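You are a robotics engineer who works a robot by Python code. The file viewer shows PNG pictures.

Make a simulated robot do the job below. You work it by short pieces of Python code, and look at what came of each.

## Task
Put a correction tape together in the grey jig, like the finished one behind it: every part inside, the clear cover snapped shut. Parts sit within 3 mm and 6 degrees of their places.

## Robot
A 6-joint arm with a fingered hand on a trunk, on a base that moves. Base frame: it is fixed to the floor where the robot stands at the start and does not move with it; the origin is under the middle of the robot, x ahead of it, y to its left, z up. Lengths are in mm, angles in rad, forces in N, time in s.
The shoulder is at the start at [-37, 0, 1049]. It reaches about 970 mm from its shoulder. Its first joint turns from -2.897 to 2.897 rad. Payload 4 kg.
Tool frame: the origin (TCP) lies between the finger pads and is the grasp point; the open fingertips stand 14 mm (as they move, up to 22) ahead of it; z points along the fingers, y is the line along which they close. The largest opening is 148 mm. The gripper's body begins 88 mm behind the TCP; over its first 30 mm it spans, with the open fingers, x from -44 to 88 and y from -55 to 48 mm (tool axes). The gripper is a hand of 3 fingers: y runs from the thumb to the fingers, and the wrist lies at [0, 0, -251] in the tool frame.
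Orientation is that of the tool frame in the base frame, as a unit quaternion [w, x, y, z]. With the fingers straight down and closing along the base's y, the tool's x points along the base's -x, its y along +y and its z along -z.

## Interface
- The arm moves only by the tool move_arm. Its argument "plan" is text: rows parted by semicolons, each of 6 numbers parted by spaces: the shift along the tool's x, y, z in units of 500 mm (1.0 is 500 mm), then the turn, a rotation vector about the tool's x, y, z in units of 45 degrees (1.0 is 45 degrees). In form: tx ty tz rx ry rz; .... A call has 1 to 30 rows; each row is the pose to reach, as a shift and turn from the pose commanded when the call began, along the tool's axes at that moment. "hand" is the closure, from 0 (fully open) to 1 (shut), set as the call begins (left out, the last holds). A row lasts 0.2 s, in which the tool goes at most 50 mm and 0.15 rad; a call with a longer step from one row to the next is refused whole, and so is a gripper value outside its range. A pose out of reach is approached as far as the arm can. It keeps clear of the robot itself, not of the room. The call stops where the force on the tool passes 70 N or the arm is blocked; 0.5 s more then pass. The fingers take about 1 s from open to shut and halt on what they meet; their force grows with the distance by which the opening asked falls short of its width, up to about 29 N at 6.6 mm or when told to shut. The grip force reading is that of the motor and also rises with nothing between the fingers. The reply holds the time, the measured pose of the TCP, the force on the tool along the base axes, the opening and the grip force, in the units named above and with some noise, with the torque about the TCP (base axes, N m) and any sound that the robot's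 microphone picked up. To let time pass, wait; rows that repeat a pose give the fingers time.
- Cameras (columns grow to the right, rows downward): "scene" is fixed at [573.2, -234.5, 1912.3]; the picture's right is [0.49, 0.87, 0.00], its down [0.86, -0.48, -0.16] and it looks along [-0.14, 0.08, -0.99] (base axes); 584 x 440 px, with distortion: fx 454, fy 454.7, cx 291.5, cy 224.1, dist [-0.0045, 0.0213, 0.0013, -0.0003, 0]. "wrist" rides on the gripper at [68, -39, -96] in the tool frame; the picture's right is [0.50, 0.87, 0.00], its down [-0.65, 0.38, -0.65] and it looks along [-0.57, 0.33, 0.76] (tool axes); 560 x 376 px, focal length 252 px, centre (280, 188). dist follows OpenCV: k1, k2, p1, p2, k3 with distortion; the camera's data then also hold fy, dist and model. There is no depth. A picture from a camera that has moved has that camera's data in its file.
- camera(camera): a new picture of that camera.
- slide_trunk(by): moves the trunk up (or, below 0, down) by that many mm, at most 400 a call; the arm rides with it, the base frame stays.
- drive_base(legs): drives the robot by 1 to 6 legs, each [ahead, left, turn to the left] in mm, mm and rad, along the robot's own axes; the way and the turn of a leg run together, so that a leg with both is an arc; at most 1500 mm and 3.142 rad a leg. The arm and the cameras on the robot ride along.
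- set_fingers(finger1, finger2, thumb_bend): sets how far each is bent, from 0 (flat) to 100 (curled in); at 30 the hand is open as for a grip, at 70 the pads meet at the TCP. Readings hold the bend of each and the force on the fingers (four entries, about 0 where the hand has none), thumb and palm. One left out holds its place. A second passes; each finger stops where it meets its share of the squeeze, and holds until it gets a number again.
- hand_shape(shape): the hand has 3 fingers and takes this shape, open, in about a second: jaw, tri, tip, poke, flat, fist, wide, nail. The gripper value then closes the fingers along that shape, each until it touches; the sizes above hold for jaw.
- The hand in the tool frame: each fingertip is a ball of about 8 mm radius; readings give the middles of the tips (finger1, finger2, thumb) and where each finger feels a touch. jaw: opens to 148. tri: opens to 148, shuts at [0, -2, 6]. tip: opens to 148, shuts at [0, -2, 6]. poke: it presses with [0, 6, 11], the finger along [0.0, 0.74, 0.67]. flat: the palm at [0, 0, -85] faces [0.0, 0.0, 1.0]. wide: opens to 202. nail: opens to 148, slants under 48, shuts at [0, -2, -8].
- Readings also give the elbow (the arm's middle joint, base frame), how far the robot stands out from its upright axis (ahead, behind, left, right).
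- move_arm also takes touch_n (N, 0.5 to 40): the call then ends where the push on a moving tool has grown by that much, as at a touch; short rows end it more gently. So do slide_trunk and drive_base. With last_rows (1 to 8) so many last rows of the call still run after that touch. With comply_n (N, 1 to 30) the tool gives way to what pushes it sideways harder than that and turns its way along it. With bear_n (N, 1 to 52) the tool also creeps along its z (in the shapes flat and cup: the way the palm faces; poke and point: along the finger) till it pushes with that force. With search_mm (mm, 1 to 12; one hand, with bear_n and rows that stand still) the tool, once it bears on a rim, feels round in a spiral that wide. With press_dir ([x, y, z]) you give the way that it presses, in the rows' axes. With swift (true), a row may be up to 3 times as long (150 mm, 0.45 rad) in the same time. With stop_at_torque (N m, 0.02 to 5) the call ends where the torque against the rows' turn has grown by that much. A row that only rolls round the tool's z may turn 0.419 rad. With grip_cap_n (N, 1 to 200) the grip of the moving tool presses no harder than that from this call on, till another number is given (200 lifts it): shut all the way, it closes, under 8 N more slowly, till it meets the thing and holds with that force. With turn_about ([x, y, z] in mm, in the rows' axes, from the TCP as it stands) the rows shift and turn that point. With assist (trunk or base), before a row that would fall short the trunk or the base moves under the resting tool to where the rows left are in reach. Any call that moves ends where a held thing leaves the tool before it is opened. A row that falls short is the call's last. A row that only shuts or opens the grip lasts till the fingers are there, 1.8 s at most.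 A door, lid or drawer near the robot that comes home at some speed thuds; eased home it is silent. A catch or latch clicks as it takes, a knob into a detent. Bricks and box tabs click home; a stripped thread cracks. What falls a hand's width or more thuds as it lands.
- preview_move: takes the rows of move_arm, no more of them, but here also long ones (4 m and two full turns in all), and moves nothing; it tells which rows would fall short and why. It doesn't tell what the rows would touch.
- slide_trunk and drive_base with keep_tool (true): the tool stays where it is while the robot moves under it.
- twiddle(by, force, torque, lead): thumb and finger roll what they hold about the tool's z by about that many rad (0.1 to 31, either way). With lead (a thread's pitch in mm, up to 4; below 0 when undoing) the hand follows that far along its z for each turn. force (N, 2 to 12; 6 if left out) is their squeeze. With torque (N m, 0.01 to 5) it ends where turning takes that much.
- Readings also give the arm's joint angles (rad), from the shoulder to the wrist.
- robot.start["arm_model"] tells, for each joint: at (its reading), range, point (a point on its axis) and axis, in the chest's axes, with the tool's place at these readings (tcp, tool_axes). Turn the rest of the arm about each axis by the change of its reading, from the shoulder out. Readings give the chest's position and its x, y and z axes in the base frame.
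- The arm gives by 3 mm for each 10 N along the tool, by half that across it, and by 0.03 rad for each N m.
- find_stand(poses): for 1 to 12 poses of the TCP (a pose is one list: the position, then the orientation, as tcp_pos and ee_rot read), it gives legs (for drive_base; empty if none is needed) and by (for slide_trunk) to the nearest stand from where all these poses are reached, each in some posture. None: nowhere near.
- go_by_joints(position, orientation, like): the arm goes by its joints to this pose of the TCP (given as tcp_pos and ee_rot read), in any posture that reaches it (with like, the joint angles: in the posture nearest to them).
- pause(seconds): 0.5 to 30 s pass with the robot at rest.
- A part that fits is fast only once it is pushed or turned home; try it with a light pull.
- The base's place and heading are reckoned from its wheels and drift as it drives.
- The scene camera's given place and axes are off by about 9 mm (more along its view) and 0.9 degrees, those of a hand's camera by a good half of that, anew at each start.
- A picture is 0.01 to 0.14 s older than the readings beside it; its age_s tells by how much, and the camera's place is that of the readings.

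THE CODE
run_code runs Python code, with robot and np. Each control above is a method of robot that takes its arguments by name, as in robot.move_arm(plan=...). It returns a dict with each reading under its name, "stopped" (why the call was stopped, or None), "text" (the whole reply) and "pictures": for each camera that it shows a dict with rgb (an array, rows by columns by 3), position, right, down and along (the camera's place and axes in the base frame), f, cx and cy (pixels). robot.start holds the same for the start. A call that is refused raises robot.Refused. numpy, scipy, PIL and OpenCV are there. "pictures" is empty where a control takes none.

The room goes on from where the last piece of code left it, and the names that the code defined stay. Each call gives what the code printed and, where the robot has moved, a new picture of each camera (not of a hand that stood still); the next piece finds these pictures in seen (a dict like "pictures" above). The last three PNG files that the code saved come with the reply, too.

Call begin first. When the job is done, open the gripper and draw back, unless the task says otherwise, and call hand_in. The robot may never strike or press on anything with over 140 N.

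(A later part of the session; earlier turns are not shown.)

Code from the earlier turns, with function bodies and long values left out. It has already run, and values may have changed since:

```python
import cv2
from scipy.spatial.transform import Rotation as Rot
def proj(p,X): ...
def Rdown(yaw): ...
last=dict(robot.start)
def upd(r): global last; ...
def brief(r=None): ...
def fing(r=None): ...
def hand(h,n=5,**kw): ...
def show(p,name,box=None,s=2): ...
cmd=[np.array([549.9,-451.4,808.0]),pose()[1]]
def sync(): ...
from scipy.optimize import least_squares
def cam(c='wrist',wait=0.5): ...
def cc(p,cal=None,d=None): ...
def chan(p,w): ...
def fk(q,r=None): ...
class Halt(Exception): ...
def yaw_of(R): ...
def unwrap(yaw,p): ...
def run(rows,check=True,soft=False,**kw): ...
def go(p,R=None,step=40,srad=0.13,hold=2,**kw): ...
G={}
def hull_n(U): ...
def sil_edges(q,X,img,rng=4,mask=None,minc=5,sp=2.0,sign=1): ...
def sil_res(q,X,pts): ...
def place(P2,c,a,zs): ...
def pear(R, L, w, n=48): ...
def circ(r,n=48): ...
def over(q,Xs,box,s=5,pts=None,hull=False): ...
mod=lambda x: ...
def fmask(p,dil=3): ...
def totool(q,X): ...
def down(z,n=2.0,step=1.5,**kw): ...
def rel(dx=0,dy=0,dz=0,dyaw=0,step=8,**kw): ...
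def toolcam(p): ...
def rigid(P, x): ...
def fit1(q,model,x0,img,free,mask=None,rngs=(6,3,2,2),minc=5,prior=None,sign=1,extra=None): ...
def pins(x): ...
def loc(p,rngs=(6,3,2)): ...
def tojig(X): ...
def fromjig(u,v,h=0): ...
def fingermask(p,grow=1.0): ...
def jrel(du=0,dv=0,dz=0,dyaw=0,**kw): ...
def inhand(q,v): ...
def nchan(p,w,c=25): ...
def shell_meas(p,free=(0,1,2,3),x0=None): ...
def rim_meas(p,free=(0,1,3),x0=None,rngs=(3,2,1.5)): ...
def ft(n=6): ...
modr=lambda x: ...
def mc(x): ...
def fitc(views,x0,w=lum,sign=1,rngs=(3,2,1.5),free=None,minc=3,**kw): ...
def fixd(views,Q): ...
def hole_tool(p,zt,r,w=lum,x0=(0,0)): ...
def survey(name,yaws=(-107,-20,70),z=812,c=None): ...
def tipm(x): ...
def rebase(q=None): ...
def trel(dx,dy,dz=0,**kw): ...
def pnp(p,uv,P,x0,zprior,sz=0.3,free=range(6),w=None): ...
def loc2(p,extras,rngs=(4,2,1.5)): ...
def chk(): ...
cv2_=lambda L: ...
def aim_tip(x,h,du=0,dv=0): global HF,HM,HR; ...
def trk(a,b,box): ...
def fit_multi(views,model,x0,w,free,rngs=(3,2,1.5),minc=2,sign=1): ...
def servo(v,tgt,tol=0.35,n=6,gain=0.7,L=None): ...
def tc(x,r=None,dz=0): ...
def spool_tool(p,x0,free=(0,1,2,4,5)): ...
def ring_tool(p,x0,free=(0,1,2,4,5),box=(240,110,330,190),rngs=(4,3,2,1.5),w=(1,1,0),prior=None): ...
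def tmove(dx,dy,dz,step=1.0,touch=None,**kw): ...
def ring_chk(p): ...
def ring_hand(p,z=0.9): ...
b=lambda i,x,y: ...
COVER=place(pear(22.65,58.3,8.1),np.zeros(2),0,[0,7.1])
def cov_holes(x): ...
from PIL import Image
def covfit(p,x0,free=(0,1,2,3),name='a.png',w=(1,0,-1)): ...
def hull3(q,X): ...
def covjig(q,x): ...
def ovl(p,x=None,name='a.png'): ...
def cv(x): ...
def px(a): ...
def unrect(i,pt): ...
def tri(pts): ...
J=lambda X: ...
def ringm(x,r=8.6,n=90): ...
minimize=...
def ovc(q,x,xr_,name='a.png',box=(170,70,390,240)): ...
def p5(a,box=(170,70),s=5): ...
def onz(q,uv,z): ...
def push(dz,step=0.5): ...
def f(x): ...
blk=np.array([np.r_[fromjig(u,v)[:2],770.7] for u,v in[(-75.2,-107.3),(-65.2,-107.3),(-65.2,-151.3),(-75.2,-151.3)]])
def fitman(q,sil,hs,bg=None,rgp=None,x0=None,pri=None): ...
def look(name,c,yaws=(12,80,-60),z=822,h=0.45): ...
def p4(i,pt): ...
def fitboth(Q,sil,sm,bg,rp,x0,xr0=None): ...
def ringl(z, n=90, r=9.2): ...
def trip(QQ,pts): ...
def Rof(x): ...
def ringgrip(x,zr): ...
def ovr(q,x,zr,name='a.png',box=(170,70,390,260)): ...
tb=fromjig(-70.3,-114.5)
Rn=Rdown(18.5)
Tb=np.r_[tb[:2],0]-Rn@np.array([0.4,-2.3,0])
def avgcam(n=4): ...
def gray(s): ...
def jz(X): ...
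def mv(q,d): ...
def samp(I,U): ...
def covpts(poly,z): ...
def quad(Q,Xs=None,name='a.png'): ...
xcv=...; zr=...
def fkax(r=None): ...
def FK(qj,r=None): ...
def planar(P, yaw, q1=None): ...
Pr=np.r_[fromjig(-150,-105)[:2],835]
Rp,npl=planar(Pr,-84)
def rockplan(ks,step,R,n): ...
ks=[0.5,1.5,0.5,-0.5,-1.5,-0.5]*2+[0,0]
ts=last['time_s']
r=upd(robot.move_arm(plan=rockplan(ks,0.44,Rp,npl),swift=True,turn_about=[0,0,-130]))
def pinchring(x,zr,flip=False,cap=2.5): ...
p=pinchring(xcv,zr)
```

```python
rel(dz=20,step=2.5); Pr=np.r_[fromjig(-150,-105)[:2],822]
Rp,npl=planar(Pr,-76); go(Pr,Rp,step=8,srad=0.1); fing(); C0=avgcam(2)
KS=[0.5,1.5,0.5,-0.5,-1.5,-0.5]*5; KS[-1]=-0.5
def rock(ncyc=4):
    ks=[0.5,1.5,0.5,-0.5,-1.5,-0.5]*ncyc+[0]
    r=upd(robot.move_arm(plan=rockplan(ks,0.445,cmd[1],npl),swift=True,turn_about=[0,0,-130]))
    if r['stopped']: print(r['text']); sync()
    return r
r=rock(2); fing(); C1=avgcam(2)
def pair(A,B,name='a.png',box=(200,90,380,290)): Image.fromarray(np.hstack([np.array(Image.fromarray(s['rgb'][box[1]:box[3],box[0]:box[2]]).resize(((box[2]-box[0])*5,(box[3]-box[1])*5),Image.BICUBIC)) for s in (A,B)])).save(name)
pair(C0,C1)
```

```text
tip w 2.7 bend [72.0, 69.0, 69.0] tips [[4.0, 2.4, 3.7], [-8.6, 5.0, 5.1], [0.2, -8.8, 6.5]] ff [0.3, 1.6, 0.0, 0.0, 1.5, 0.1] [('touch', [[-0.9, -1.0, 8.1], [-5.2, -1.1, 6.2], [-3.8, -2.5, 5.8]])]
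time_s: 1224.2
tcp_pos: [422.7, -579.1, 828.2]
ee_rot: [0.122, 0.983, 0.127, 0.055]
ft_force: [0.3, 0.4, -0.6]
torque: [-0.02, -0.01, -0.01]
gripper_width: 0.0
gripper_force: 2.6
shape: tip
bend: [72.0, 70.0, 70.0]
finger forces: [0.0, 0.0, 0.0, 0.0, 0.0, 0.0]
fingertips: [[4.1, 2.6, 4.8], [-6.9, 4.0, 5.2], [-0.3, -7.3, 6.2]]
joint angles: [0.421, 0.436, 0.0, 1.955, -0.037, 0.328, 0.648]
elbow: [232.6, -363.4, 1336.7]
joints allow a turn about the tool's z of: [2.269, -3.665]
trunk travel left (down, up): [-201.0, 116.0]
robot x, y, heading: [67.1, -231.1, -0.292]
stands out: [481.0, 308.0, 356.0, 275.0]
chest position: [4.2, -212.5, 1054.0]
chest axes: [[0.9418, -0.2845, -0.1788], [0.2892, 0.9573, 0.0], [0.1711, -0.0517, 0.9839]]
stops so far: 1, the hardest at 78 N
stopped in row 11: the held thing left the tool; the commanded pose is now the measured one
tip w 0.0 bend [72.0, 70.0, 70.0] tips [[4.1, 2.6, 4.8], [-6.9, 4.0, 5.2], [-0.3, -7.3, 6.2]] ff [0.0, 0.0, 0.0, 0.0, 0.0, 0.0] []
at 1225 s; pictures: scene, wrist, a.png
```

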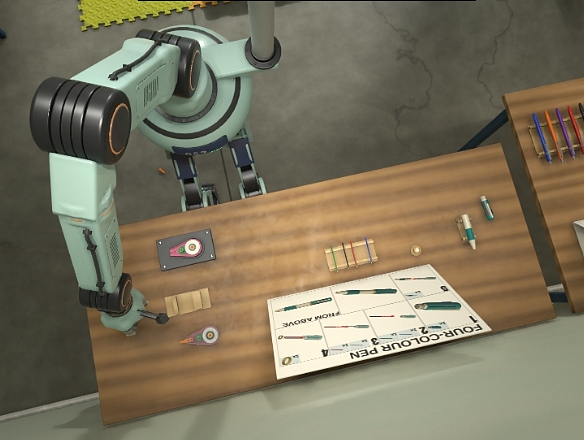

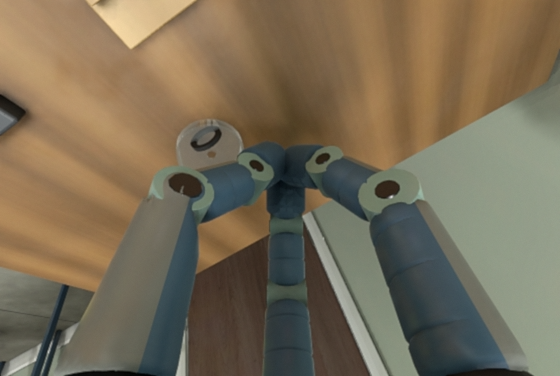

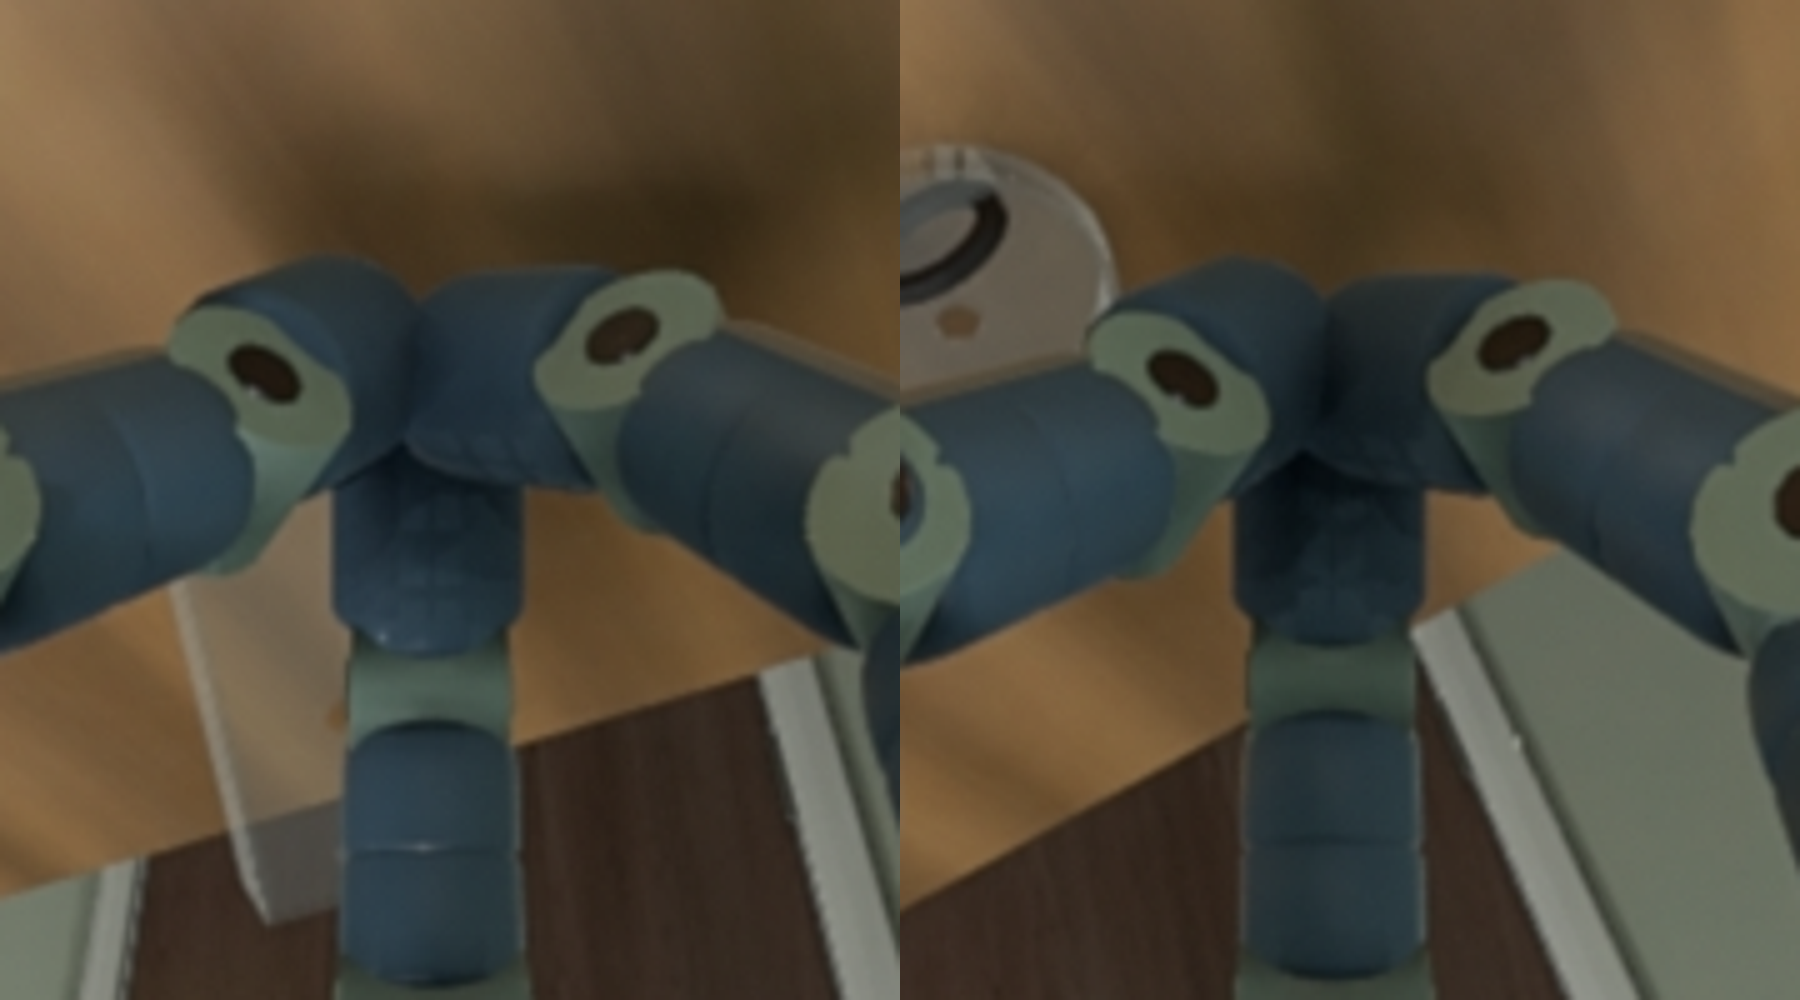

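```python
go(np.r_[cmd[0][:2],835],Rdown(-76))
q=cc(C1); g=onz(q,np.array([[211.5,155.]]),766.5)[0]; print(J(g))
Q=look('c4',g,yaws=(-76,-10,50),z=815)
quad(Q)
```

```text
[-166.3  -97.1  766.5]
at 1235 s; pictures: scene, wrist, a.png
```

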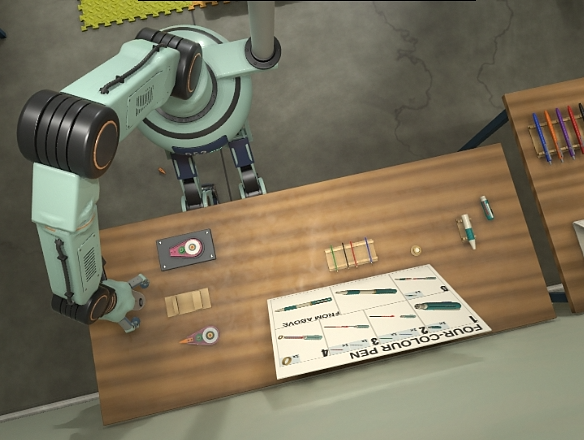

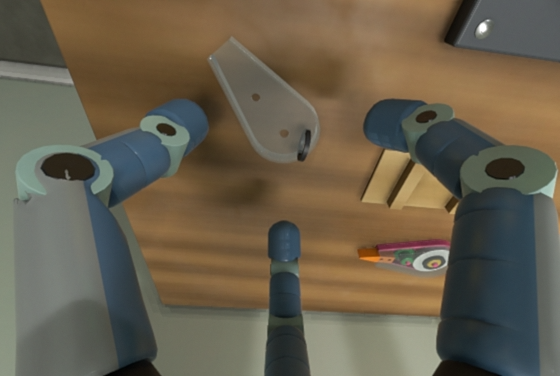

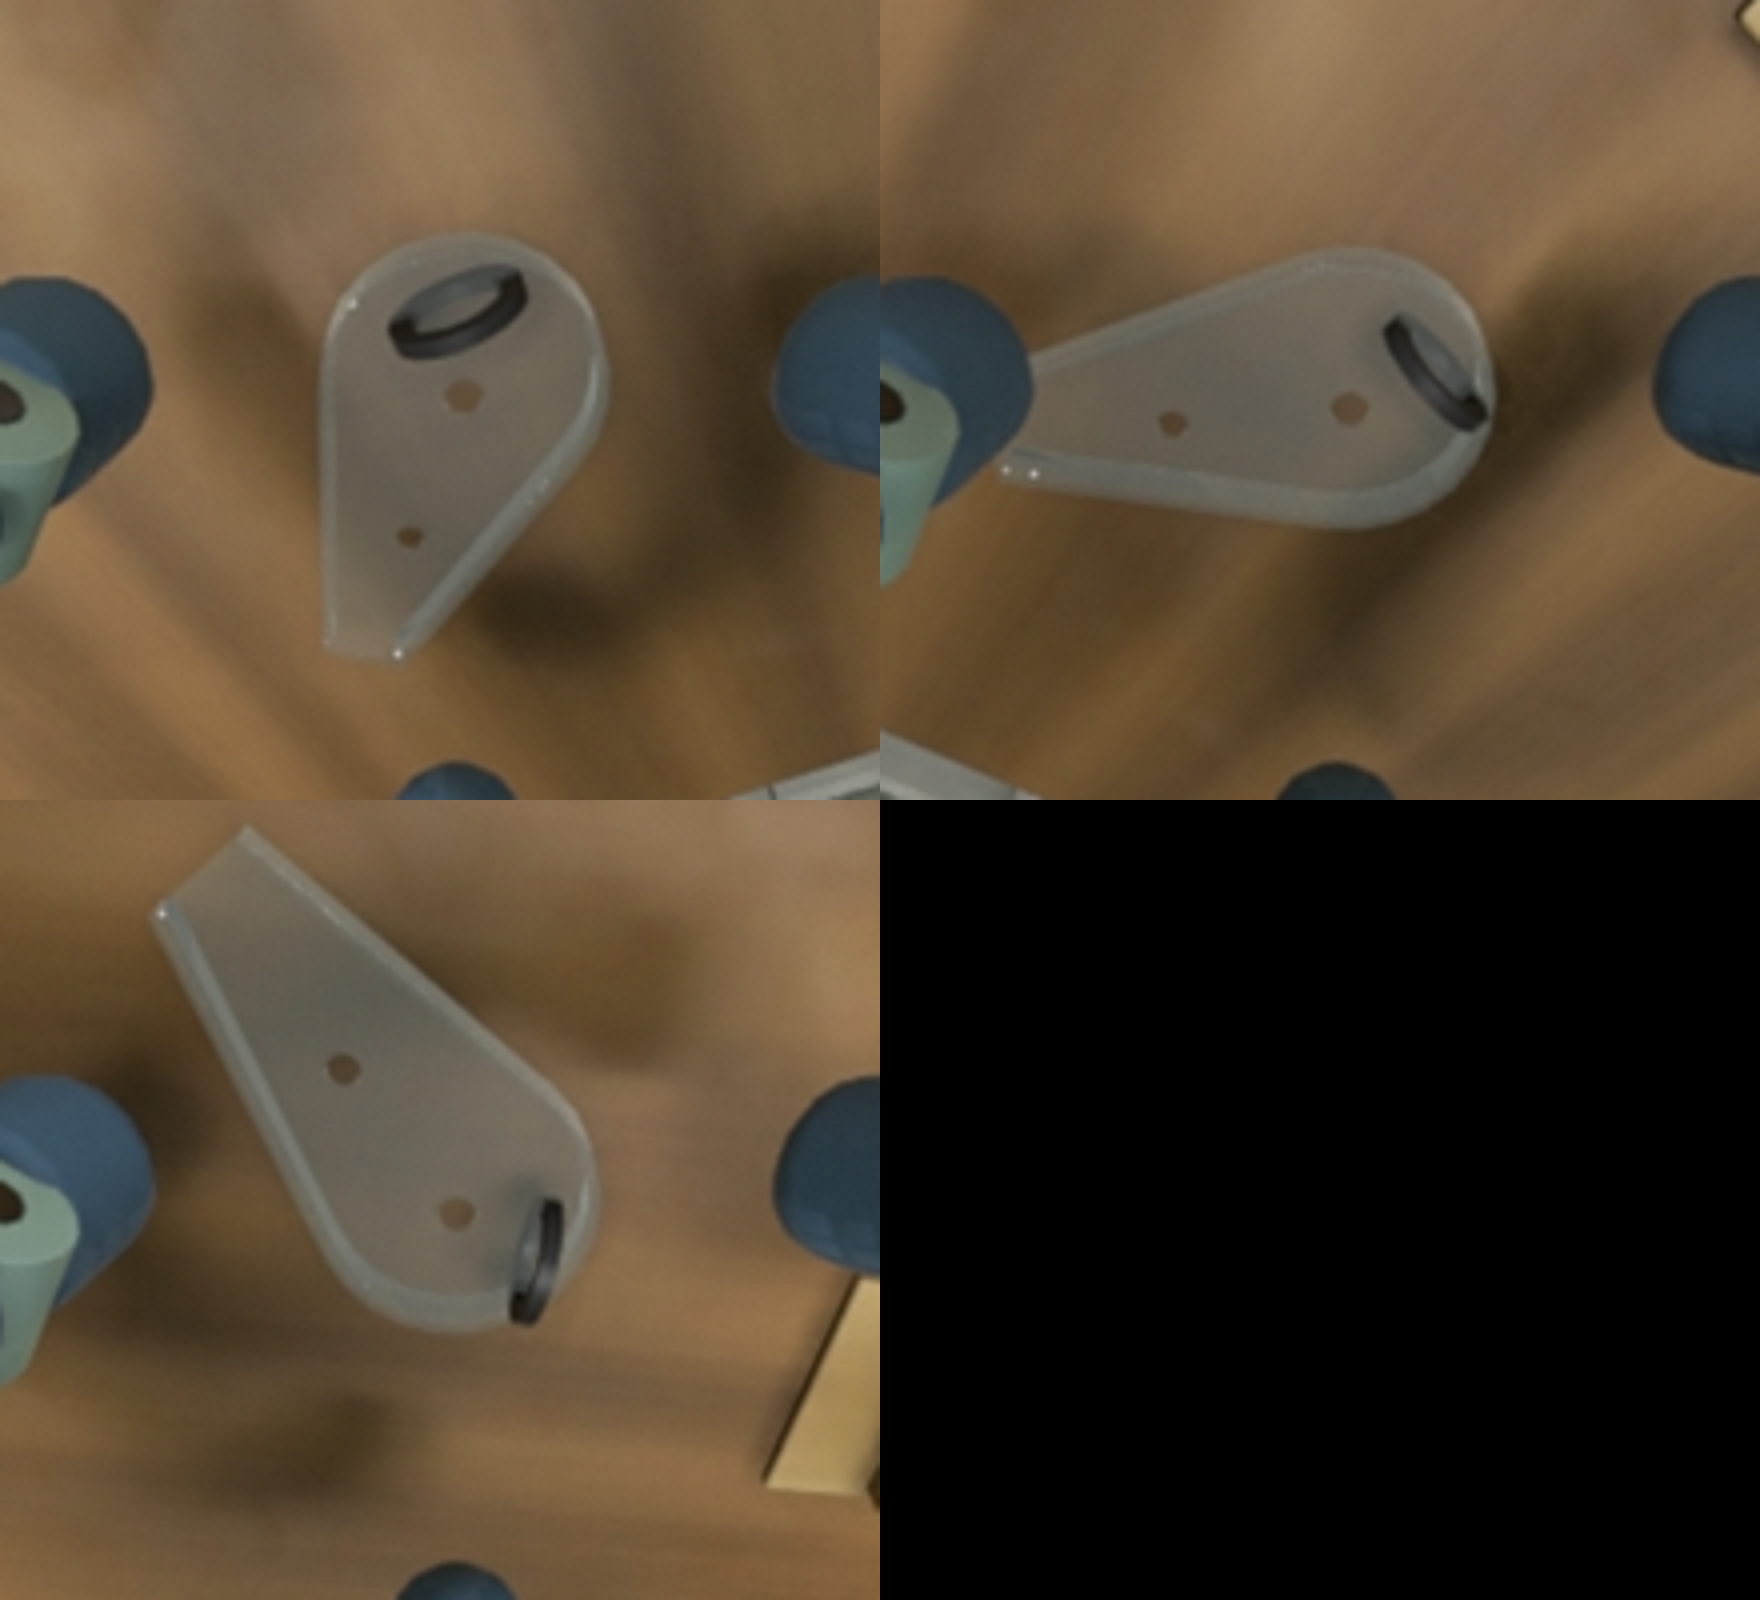

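```python
def autocov(views,x0,free=(0,1,2,3,4,5),rngs=(6,3,2,1.5),sdcam=0.5):
    x=np.array(x0,float); free=list(free); n=len(views); D=np.zeros((n,3))
    base=[cc(v) if 'tcp' in v else v for v in views]
    I=[chan(v,(1,0,-1)) for v in views]; M=[fmask(v,3)|cv2.dilate((v['rgb'].astype(int).sum(2)<150).astype(np.uint8),np.ones((5,5),np.uint8)) for v in views]
    mdl=lambda x:[rigid(COVER,x)]+cov_holes(x)
    cams=lambda D:[dict(q,position=q['position']+d) for q,d in zip(base,D)]
    for rng in rngs:
        E=[[sil_edges(q,X,im*sg,rng,m,3,1.5,1) for X,sg in zip(mdl(x),(1,-1,-1))] for q,im,m in zip(cams(D),I,M)]
        def f(y):
            xx=x.copy(); xx[free]=y[:len(free)]; DD=y[len(free):].reshape(n,3); Xs=mdl(xx)
            return np.concatenate([sil_res(q,X,e)/.4 for q,EE in zip(cams(DD),E) for X,e in zip(Xs,EE) if len(e)]+[DD.ravel()/sdcam])
        s=least_squares(f,np.r_[x[free],D.ravel()],loss='cauchy',x_scale='jac',max_nfev=25); x[free]=s.x[:len(free)]; D=s.x[len(free):].reshape(n,3)
    print('  cov n',[[len(e) for e in EE] for EE in E],'med %.2f'%(np.median(np.abs(s.fun))*.4))
    return x,cams(D)
def ringpts(z,n=72):
    P=[ringl(z,n,r)+t*np.array([np.cos(z[3])*np.cos(z[4]),np.sin(z[3])*np.cos(z[4]),np.sin(z[4])]) for r,t in((7.8,-1.4),(7.8,1.4),(10.6,1.4),(10.6,-1.4))]
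    return np.stack(P,1)
def ringmask(q,x,z,box,s=4):
    P=ringpts(z); P[...,2]=np.maximum(P[...,2],7.1); keep=ringl(z,72)[:,2]>6.3
    U=(proj(q,rigid(P.reshape(-1,3),x)).reshape(72,4,2)-box[:2]+.5)*s
    m=np.zeros(((box[3]-box[1])*s,(box[2]-box[0])*s),np.uint8)
    for i in range(72):
        j=(i+1)%72
        if keep[i] and keep[j]: cv2.fillConvexPoly(m,cv2.convexHull(((np.vstack([U[i],U[j]])-.5)*16).astype(np.int32)),255,cv2.LINE_8,4)
    return cv2.GaussianBlur(cv2.resize(m.astype(np.float32)/255,None,fx=1/s,fy=1/s,interpolation=cv2.INTER_AREA),(0,0),0.8)
def autoring(QQ,x,z0,free=(0,1,3),masks=None):
    z=np.array(z0,float); free=list(free); dat=[]
    for k,q in enumerate(QQ):
        c=proj(q,rigid(z[None,:3]+[0,0,3],x))[0].astype(int); box=np.array([c[0]-38,c[1]-34,c[0]+38,c[1]+34])
        im=q['rgb'][box[1]:box[3],box[0]:box[2]].astype(float); g=im.mean(2); fm=fmask(q,2)[box[1]:box[3],box[0]:box[2]]>0
        inside=np.zeros((376,560),np.uint8); cv2.fillConvexPoly(inside,cv2.convexHull(proj(q,rigid(COVER,x)).astype(np.int32)),1); inside=inside[box[1]:box[3],box[0]:box[2]]>0
        bg=np.median(g[inside&~fm]); dk=np.clip((bg*0.80-g)/(bg*0.80-bg*0.45),0,1); dat.append((q,box,dk,~fm))
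    sc=np.array([1,1,1,.1,.1])[free]
    def cost(y):
        zz=z.copy(); zz[free]+=y*sc; return sum(np.sum(((ringmask(q,x,zz,box)-dk)*w)**2) for q,box,dk,w in dat)
    s=minimize(cost,np.zeros(len(free)),method='Nelder-Mead',options=dict(initial_simplex=np.vstack([np.zeros(len(free)),1.5*np.eye(len(free))]),xatol=0.03,fatol=0.05)); z[free]+=s.x*sc
    print('  ring',z[:3].round(2),'normal az/el',np.degrees(z[3:]).round(1),'r %.1f az %.0f'%(np.hypot(*z[:2]),np.degrees(np.arctan2(z[1],z[0]))),'cost %.0f'%s.fun)
    return z
def init_holes(q,big,small,z=766.8):
    a,b=onz(q,np.array([big,small],float),z); d=a-b; return np.r_[a[:2],z-6.5,np.arctan2(d[1],d[0]),0,0]
def repx(x): print('  cover',J(x[:3]),'axis base %.1f'%np.degrees(x[3]),'tilt',np.degrees(x[4:]).round(1))
x0=init_holes(Q[0],p4(0,(463,396)),p4(0,(410,537)))
xcv,Q2=autocov(G['c4'],x0); repx(xcv); zr=autoring(Q2,xcv,zr,free=range(5))
quad(Q2,cov_holes(xcv)+[rigid(COVER[:50],xcv),rigid(COVER[50:],xcv),rigid(ringl(zr),xcv)])
```

```text
cov n [[191, 18, 12], [149, 18, 14], [228, 17, 16]] med 0.17
  cover [-165.1  -97.3  760.4] axis base 25.8 tilt [ 0.2 -0.3]
  ring [13.56  5.75  7.65] normal az/el [40.5  1.1] r 14.7 az 23 cost 873
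at 1235 s; pictures: a.png
```

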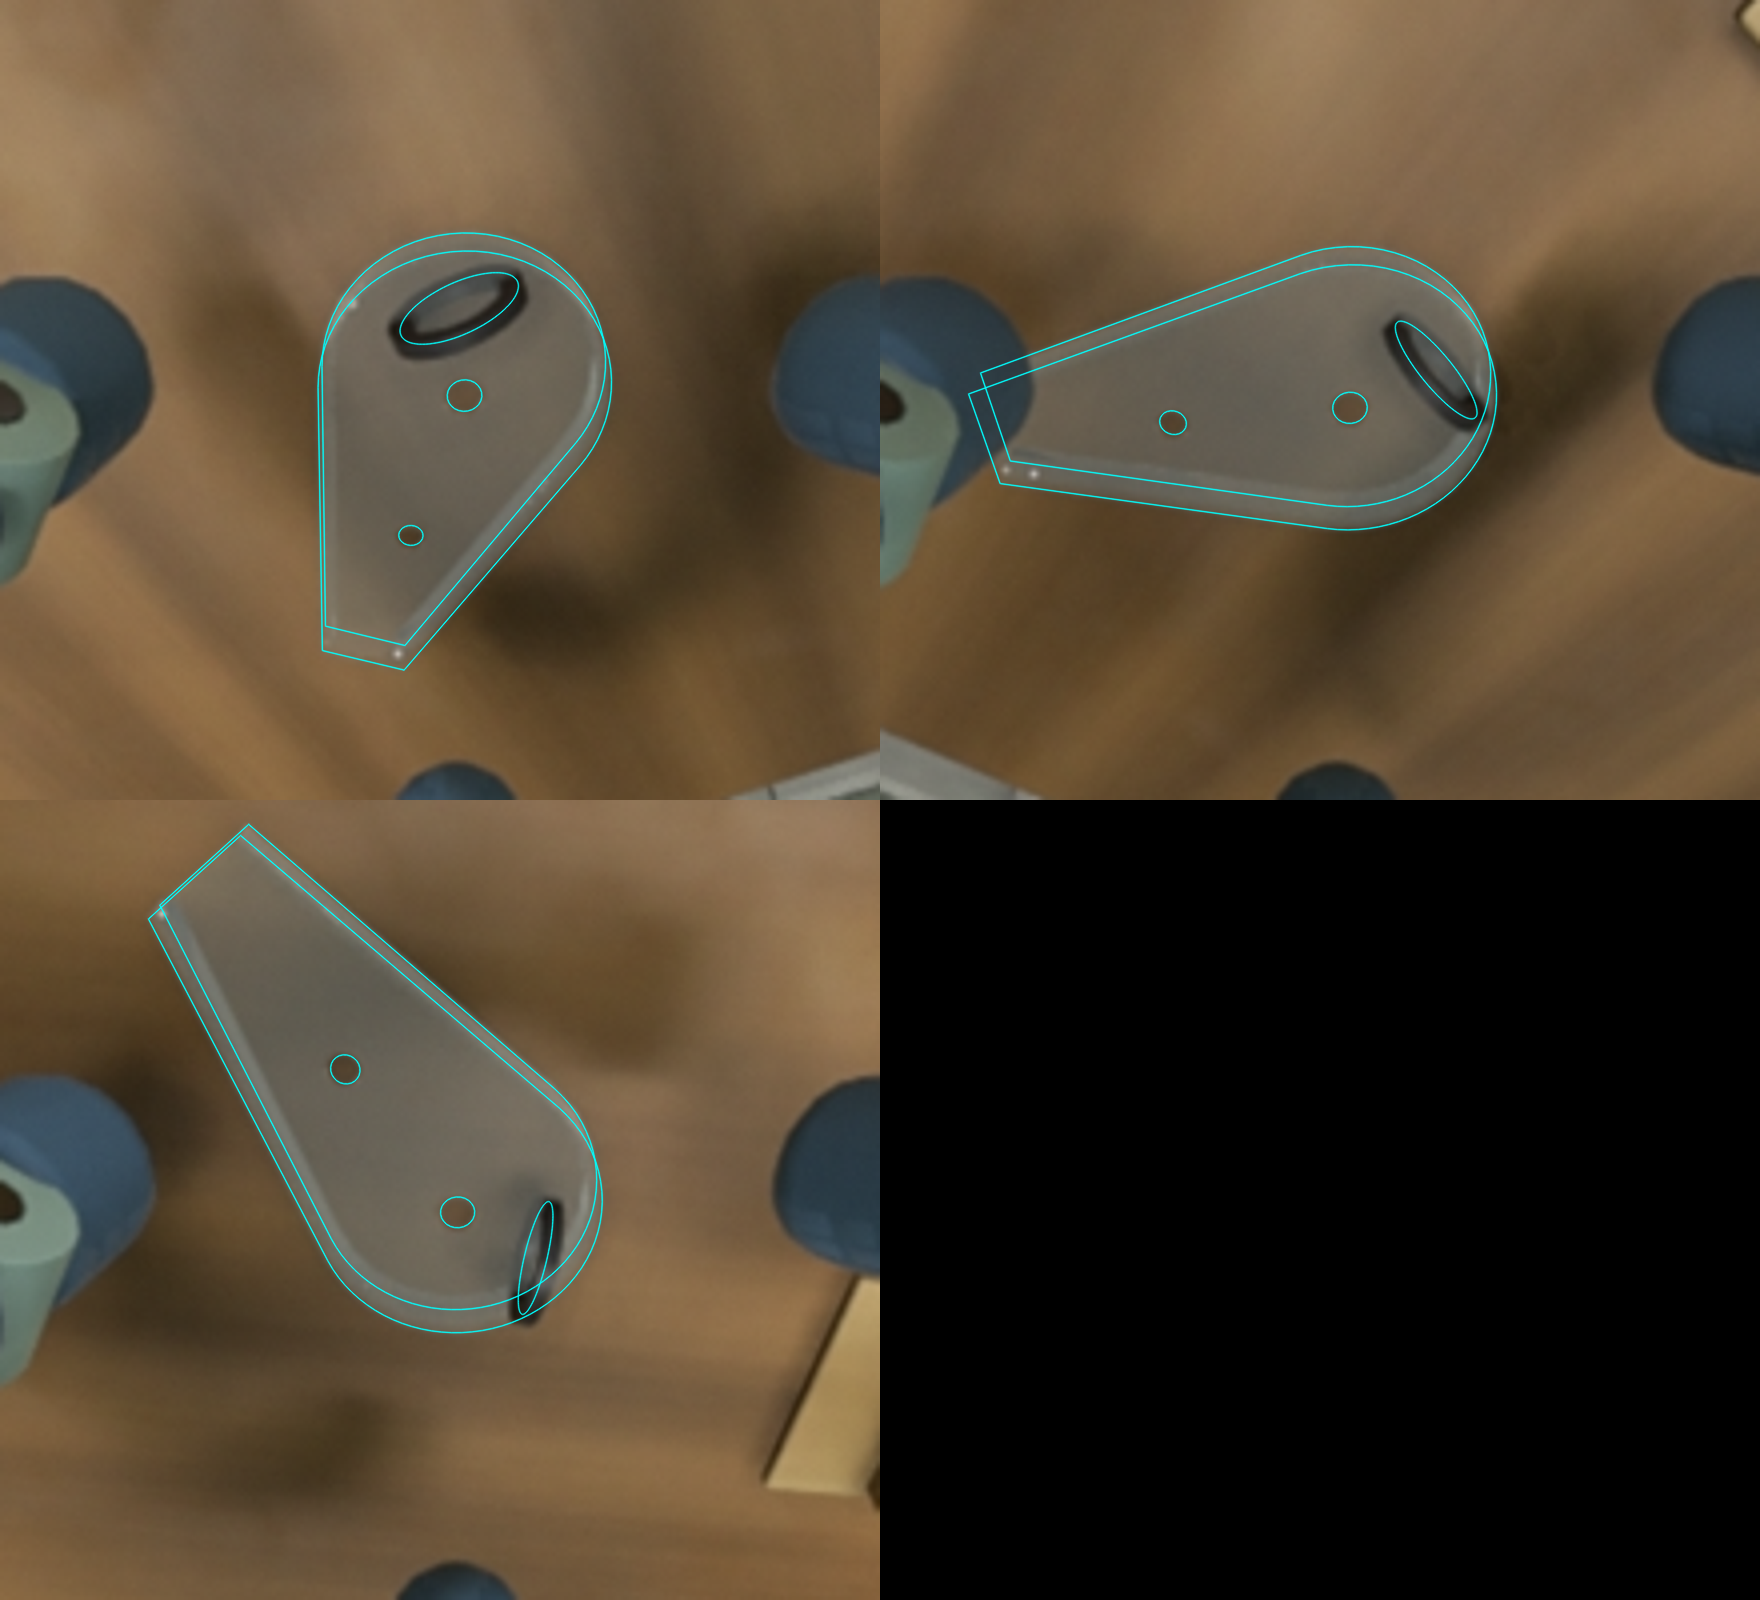

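```python
zr[2]=8.5; zr[4]=0
def pinchring(x,zr,cap=2.0):
    x=np.r_[x[:4],0,0]; Pg,Rg,nc=ringgrip(x,zr); yw=unwrap(yaw_of(Rg),Pg)
    if (Rof(x)@np.array([np.cos(zr[3]),np.sin(zr[3]),0]))@Rg[:,1]>0: Pg=Pg-3.6*Rg[:,1]; Rg=Rg*[-1,-1,1]
    go(Pg+[0,0,25],Rg); hand(0.8,6,grip_cap_n=cap)
    go(Pg+[0,0,4],Rg,step=4)
    for i in range(4):
        p=avgcam(2); q=cc(p); z2=autoring([q],x,zr,free=(0,1,3)); v=totool(q,rigid(z2[None,:3],x))[0]; print('   ring centre in tool',v)
        if abs(v[0]+0.2)<0.4 and abs(v[1]+2.2)<0.8: break
        tmove((v[0]+0.2)*0.8,(v[1]+2.2)*0.8,0)
    ovr(q,x,z2,'b.png')
    r=tmove(0,0,7,step=0.7,touch=2.5); print(r['tcp_pos'],r['ft_force']); fing()
    hand(1.0,8); p=avgcam(2); brief(); fing(); return p
p=pinchring(xcv,zr); show(p,'a.png',(170,70,390,260),5)
```

```text
ring [13.16  5.19  8.5 ] normal az/el [41.6  0. ] r 14.1 az 22 cost 846
   ring centre in tool [ 1.01 -1.86 18.5 ]
  ring [13.53  4.81  8.5 ] normal az/el [41.6  0. ] r 14.4 az 20 cost 859
   ring centre in tool [ 0.89 -1.82 17.66]
  ring [13.38  5.27  8.5 ] normal az/el [41.5  0. ] r 14.4 az 21 cost 864
   ring centre in tool [-0.   -2.89 17.73]
stop: stopped in row 7: the force on the tool changed by as much a
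[389.5, -563.0, 783.7] [-0.5, 0.1, 0.8]
tip w 28.3 bend [62.0, 62.0, 62.0] tips [[19.8, 11.0, 5.8], [-20.2, 11.5, 6.0], [0.0, -22.3, 6.7]] ff [0.0, 0.4, 0.0, 0.1, 0.0, 0.1] [('touch', [None, [-19.2, 10.5, 15.2], None])]
t 1252.5 pos [389.5, -563.0, 783.8] yaw -113.8 z [0.002, -0.002, -1.0] F [-0.5, 0.6, 1.1] w 2.8 gf 1.8 stop None snd []
tip w 2.8 bend [69.0, 69.0, 70.0] tips [[9.0, 6.2, 6.5], [-7.6, 4.8, 6.0], [0.1, -8.8, 6.0]] ff [1.1, 1.9, 0.0, 0.1, 2.9, 0.0] [('touch', [[8.1, -1.1, 6.0], [-4.8, -0.3, 7.6], [1.2, -2.7, 6.8]])]
at 1253 s; pictures: scene, wrist, b.png, a.png
```

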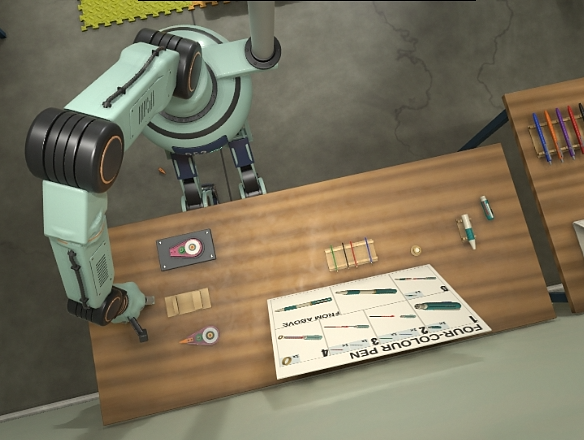

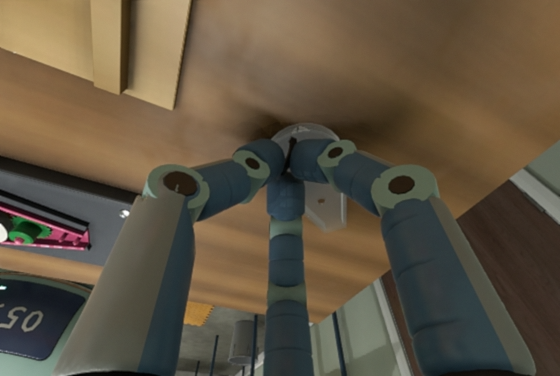

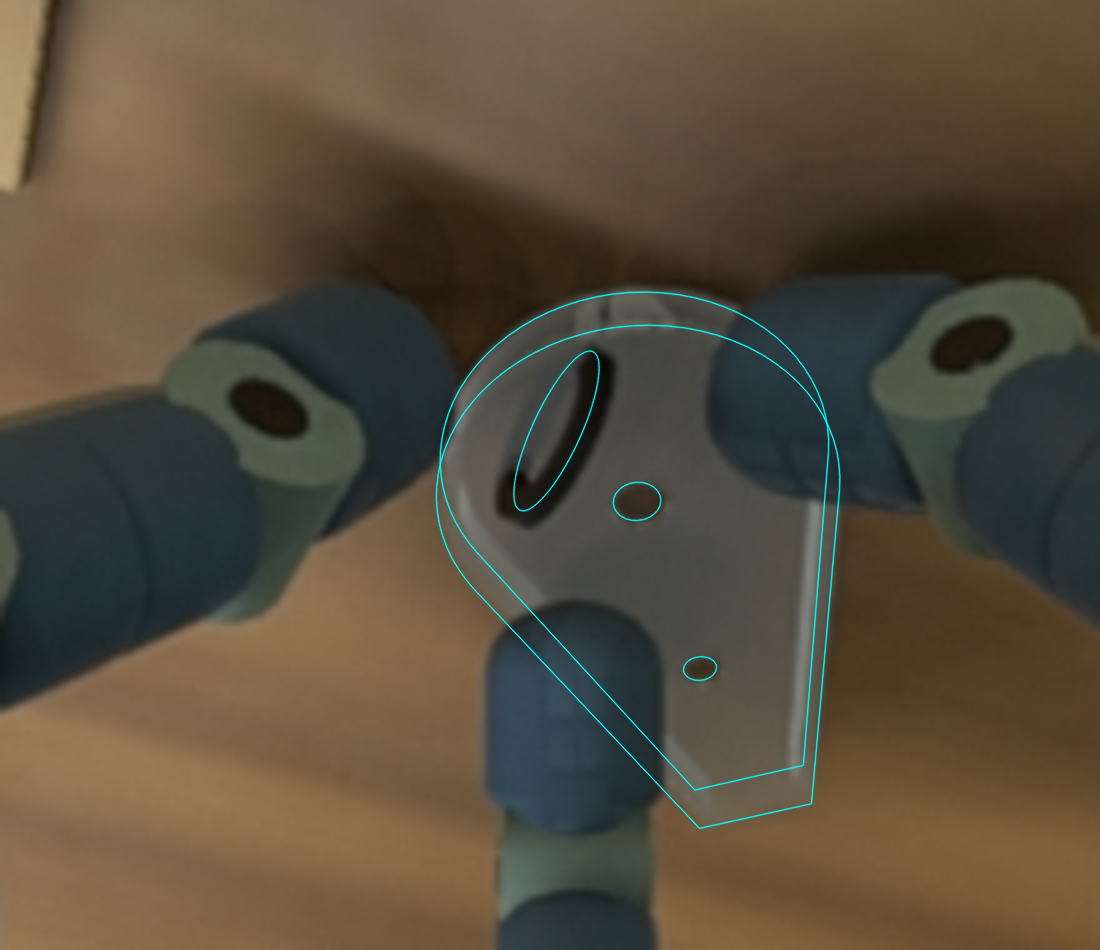

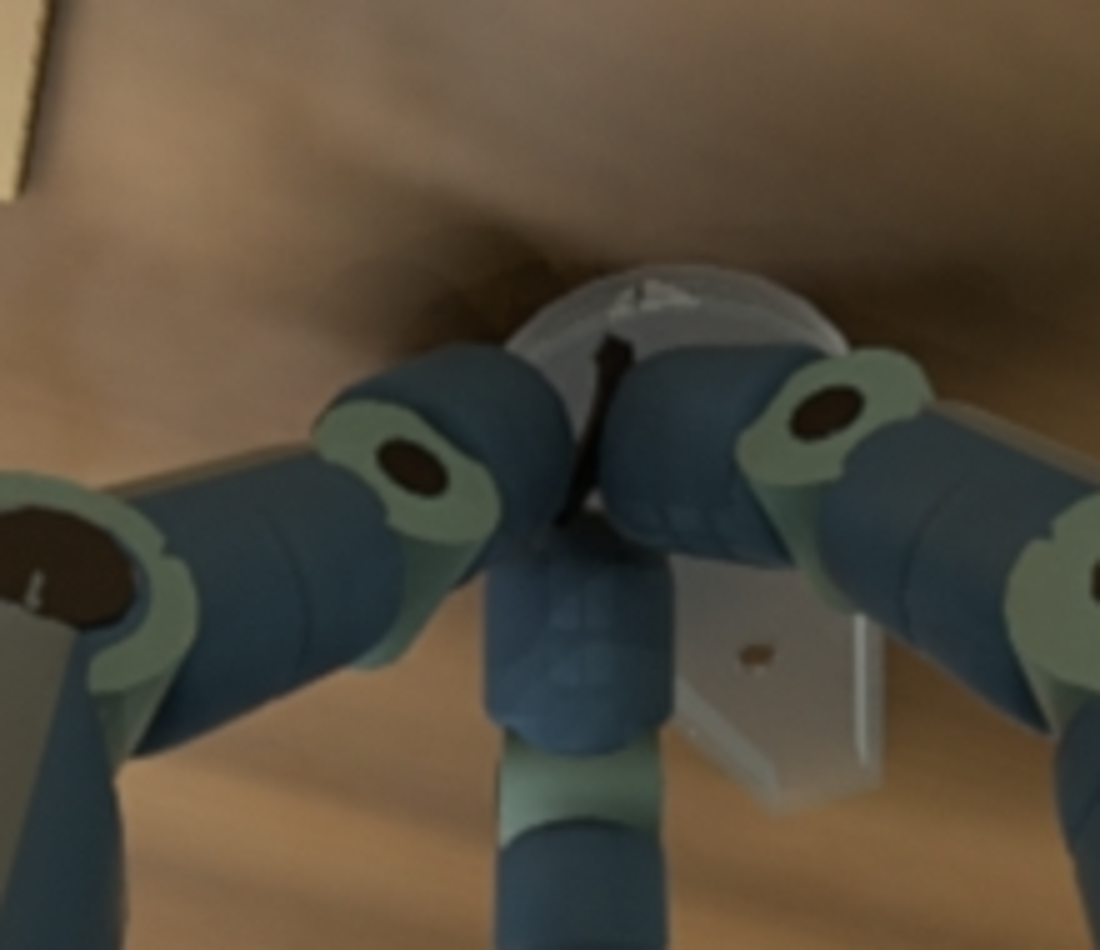

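```python
hand(0.87,6); rel(dz=1.5,step=1); p=avgcam(2); q=cc(p)
x0=init_holes(q,p5((690,470)),p5((757,657)),768); xcv,Q2=autocov([p],x0,free=(0,1,3),sdcam=0.01); repx(xcv)
z2=autoring([q],xcv,zr,free=(0,1,3)); v=totool(q,rigid(z2[None,:3],xcv))[0]; print(v, 'normal in tool',(Rof(xcv)@np.array([np.cos(z2[3]),np.sin(z2[3]),0]))@q['Rt'])
ovr(q,xcv,z2)
```

```text
cov n [[85, 0, 9]] med 0.20
  cover [-167.  -102.2  761.5] axis base 31.0 tilt [0. 0.]
  ring [13.17  5.99  8.5 ] normal az/el [42.3  0. ] r 14.5 az 24 cost 879
[ 3.98 -1.99 15.79] normal in tool [-0.12 -0.99  0.  ]
at 1256 s; pictures: scene, wrist, a.png
```

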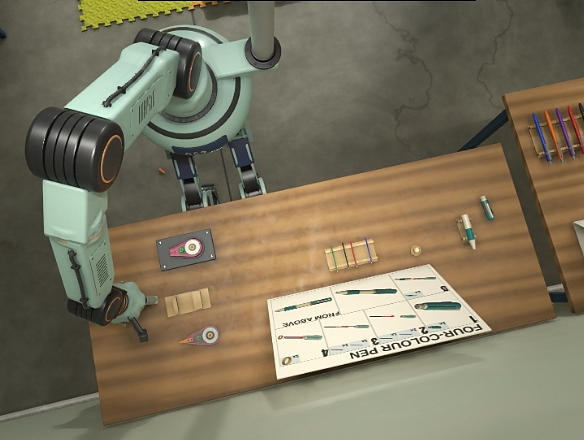

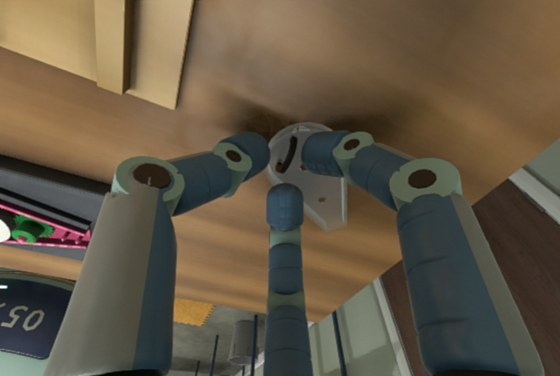

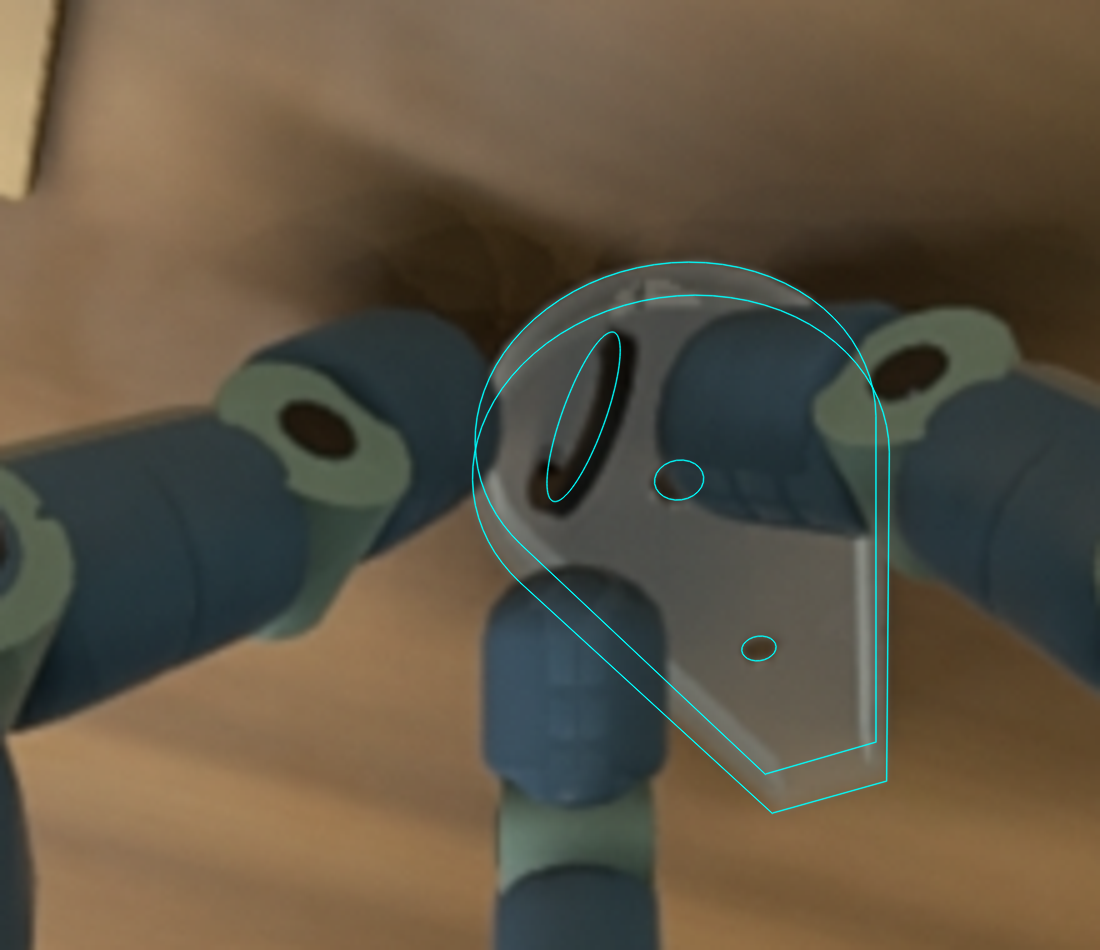

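```python
tmove(4.1,-0.3,0); rel(dyaw=7)
p=avgcam(2); q=cc(p); z2=autoring([q],xcv,z2,free=(0,1,3)); v=totool(q,rigid(z2[None,:3],xcv))[0]; print(v)
rel(dz=-0.8); print(last['tcp_pos']); hand(1.0,8); p=avgcam(2); brief(); fing(); show(p,'a.png',(170,70,390,260),5)
```

```text
ring [13.3   4.94  8.5 ] normal az/el [42.7  0. ] r 14.2 az 20 cost 739
[ 0.64 -1.7  15.79]
[394.6, -564.7, 785.8]
t 1262.2 pos [394.5, -564.5, 785.6] yaw -106.9 z [0.001, -0.004, -1.0] F [0.1, -0.5, 1.7] w 5.0 gf 2.3 stop None snd []
tip w 5.0 bend [69.0, 69.0, 68.0] tips [[8.2, 4.8, 5.4], [-8.8, 4.7, 6.2], [0.0, -11.2, 5.8]] ff [1.5, 1.3, 0.0, 0.0, 2.6, 0.1] [('touch', [[6.6, -2.0, 7.8], [-8.1, -1.4, 6.6], [0.1, -3.7, 5.8]])]
at 1262 s; pictures: scene, wrist, a.png
```

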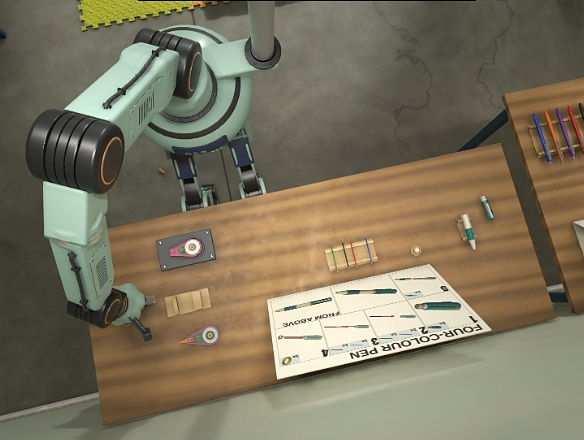

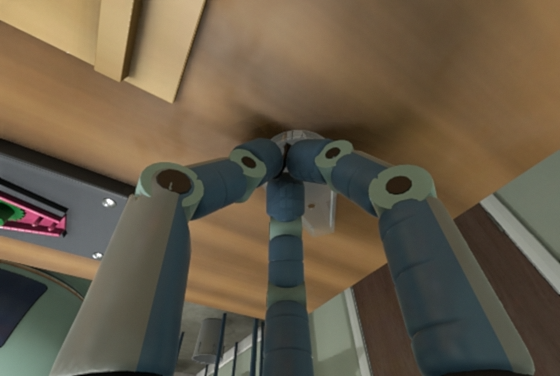

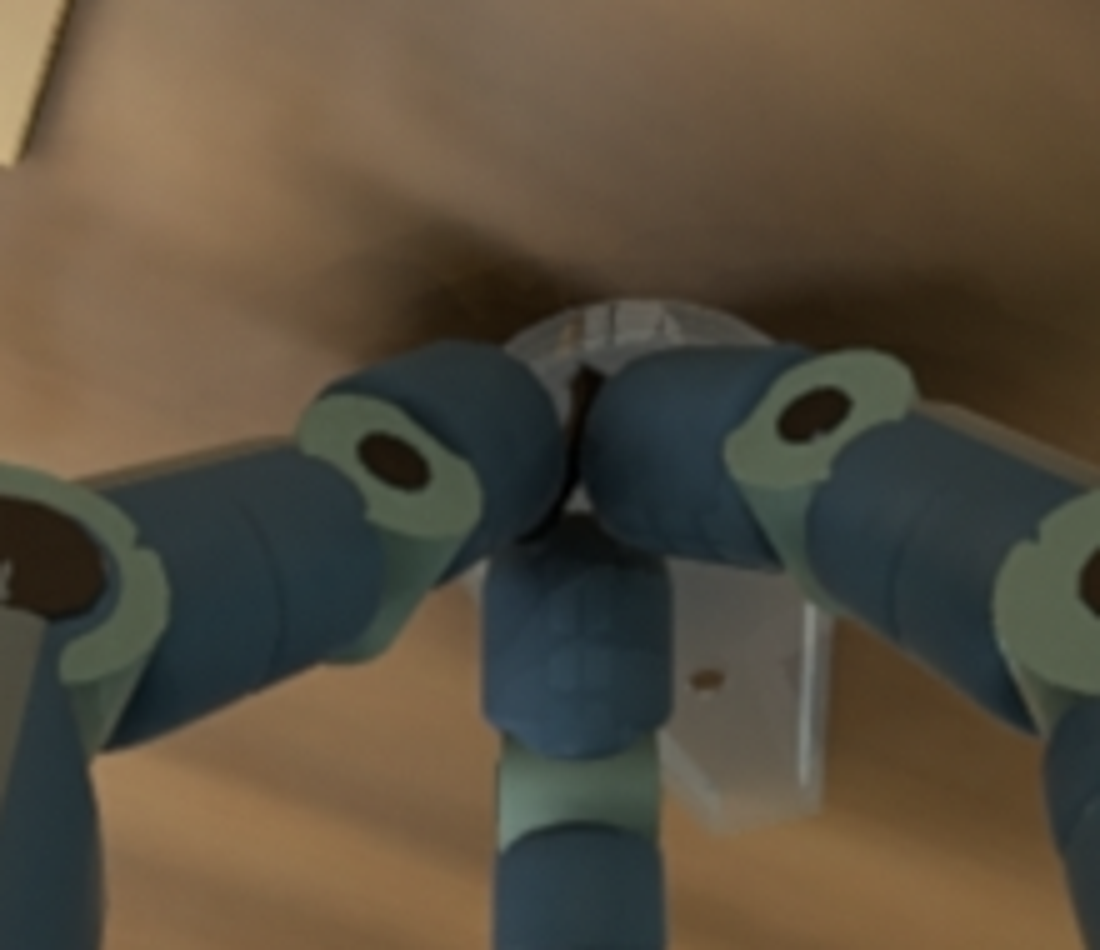

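```python
rel(dz=26,step=2.5); fing()
Rn=Rdown(-64.9); tb=fromjig(1.4,-124.5); Tb=np.r_[tb[:2],0]-Rn@np.array([-0.4,-2.7,0]); Tb[2]=cmd[0][2]
try: go(Tb,Rn,step=6,srad=0.035)
except Halt as e: print(e)
p=avgcam(2); q=cc(p); brief(); fing()
WB=np.array([np.r_[fromjig(u,v)[:2],771] for u,v in[(-25.3,-107.8),(-5.3,-107.8),(-5.3,-151.8),(-25.3,-151.8)]])
Image.fromarray(over(q,[blk,WB],(170,70,390,260),5)).save('a.png')
```

```text
Traceback (most recent call last):
  File "code164", line 1, in <module>
    rel(dz=26,step=2.5); fing()
    ~~~^^^^^^^^^^^^^^^^
  File "code31", line 10, in rel
    return go(cmd[0]+[dx,dy,dz],Rot.from_rotvec([0,0,np.radians(dyaw)]).as_matrix()@cmd[1],step=step,**kw)
  File "code26", line 36, in go
    r=run((rows+[rows[-1]]*hold)[:30],**kw)
  File "code26", line 18, in run
    raise Halt(r['text'])
Halt: time_s: 1264.0
tcp_pos: [393.4, -564.1, 797.2]
ee_rot: [0.002, 0.989, -0.147, 0.001]
ft_force: [0.0, 0.1, -0.3]
torque: [0.02, 0.02, 0.02]
gripper_width: 0.0
gripper_force: 2.9
shape: tip
bend: [69.0, 69.0, 70.0]
finger forces: [0.0, 0.0, 0.0, 0.0, 0.1, 0.0]
fingertips: [[7.4, 4.4, 6.3], [-6.9, 5.1, 6.7], [-0.2, -6.5, 7.0]]
joint angles: [0.471, 0.539, 0.0, 1.836, 0.141, 0.609, 0.991]
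elbow: [244.0, -393.9, 1308.5]
joints allow a turn about the tool's z of: [1.92, -4.014]
trunk travel left (down, up): [-201.0, 116.0]
robot x, y, heading: [67.0, -231.0, -0.292]
stands out: [503.0, 309.0, 356.0, 281.0]
chest position: [4.0, -212.4, 1054.0]
chest axes: [[0.9419, -0.2846, -0.1786], [0.2892, 0.9573, 0.0], [0.171, -0.0517, 0.9839]]
stops so far: 1, the hardest at 78 N
stopped in row 7: the held thing left the tool; the commanded pose is now the measured one
at 1264 s; pictures: scene, wrist
```

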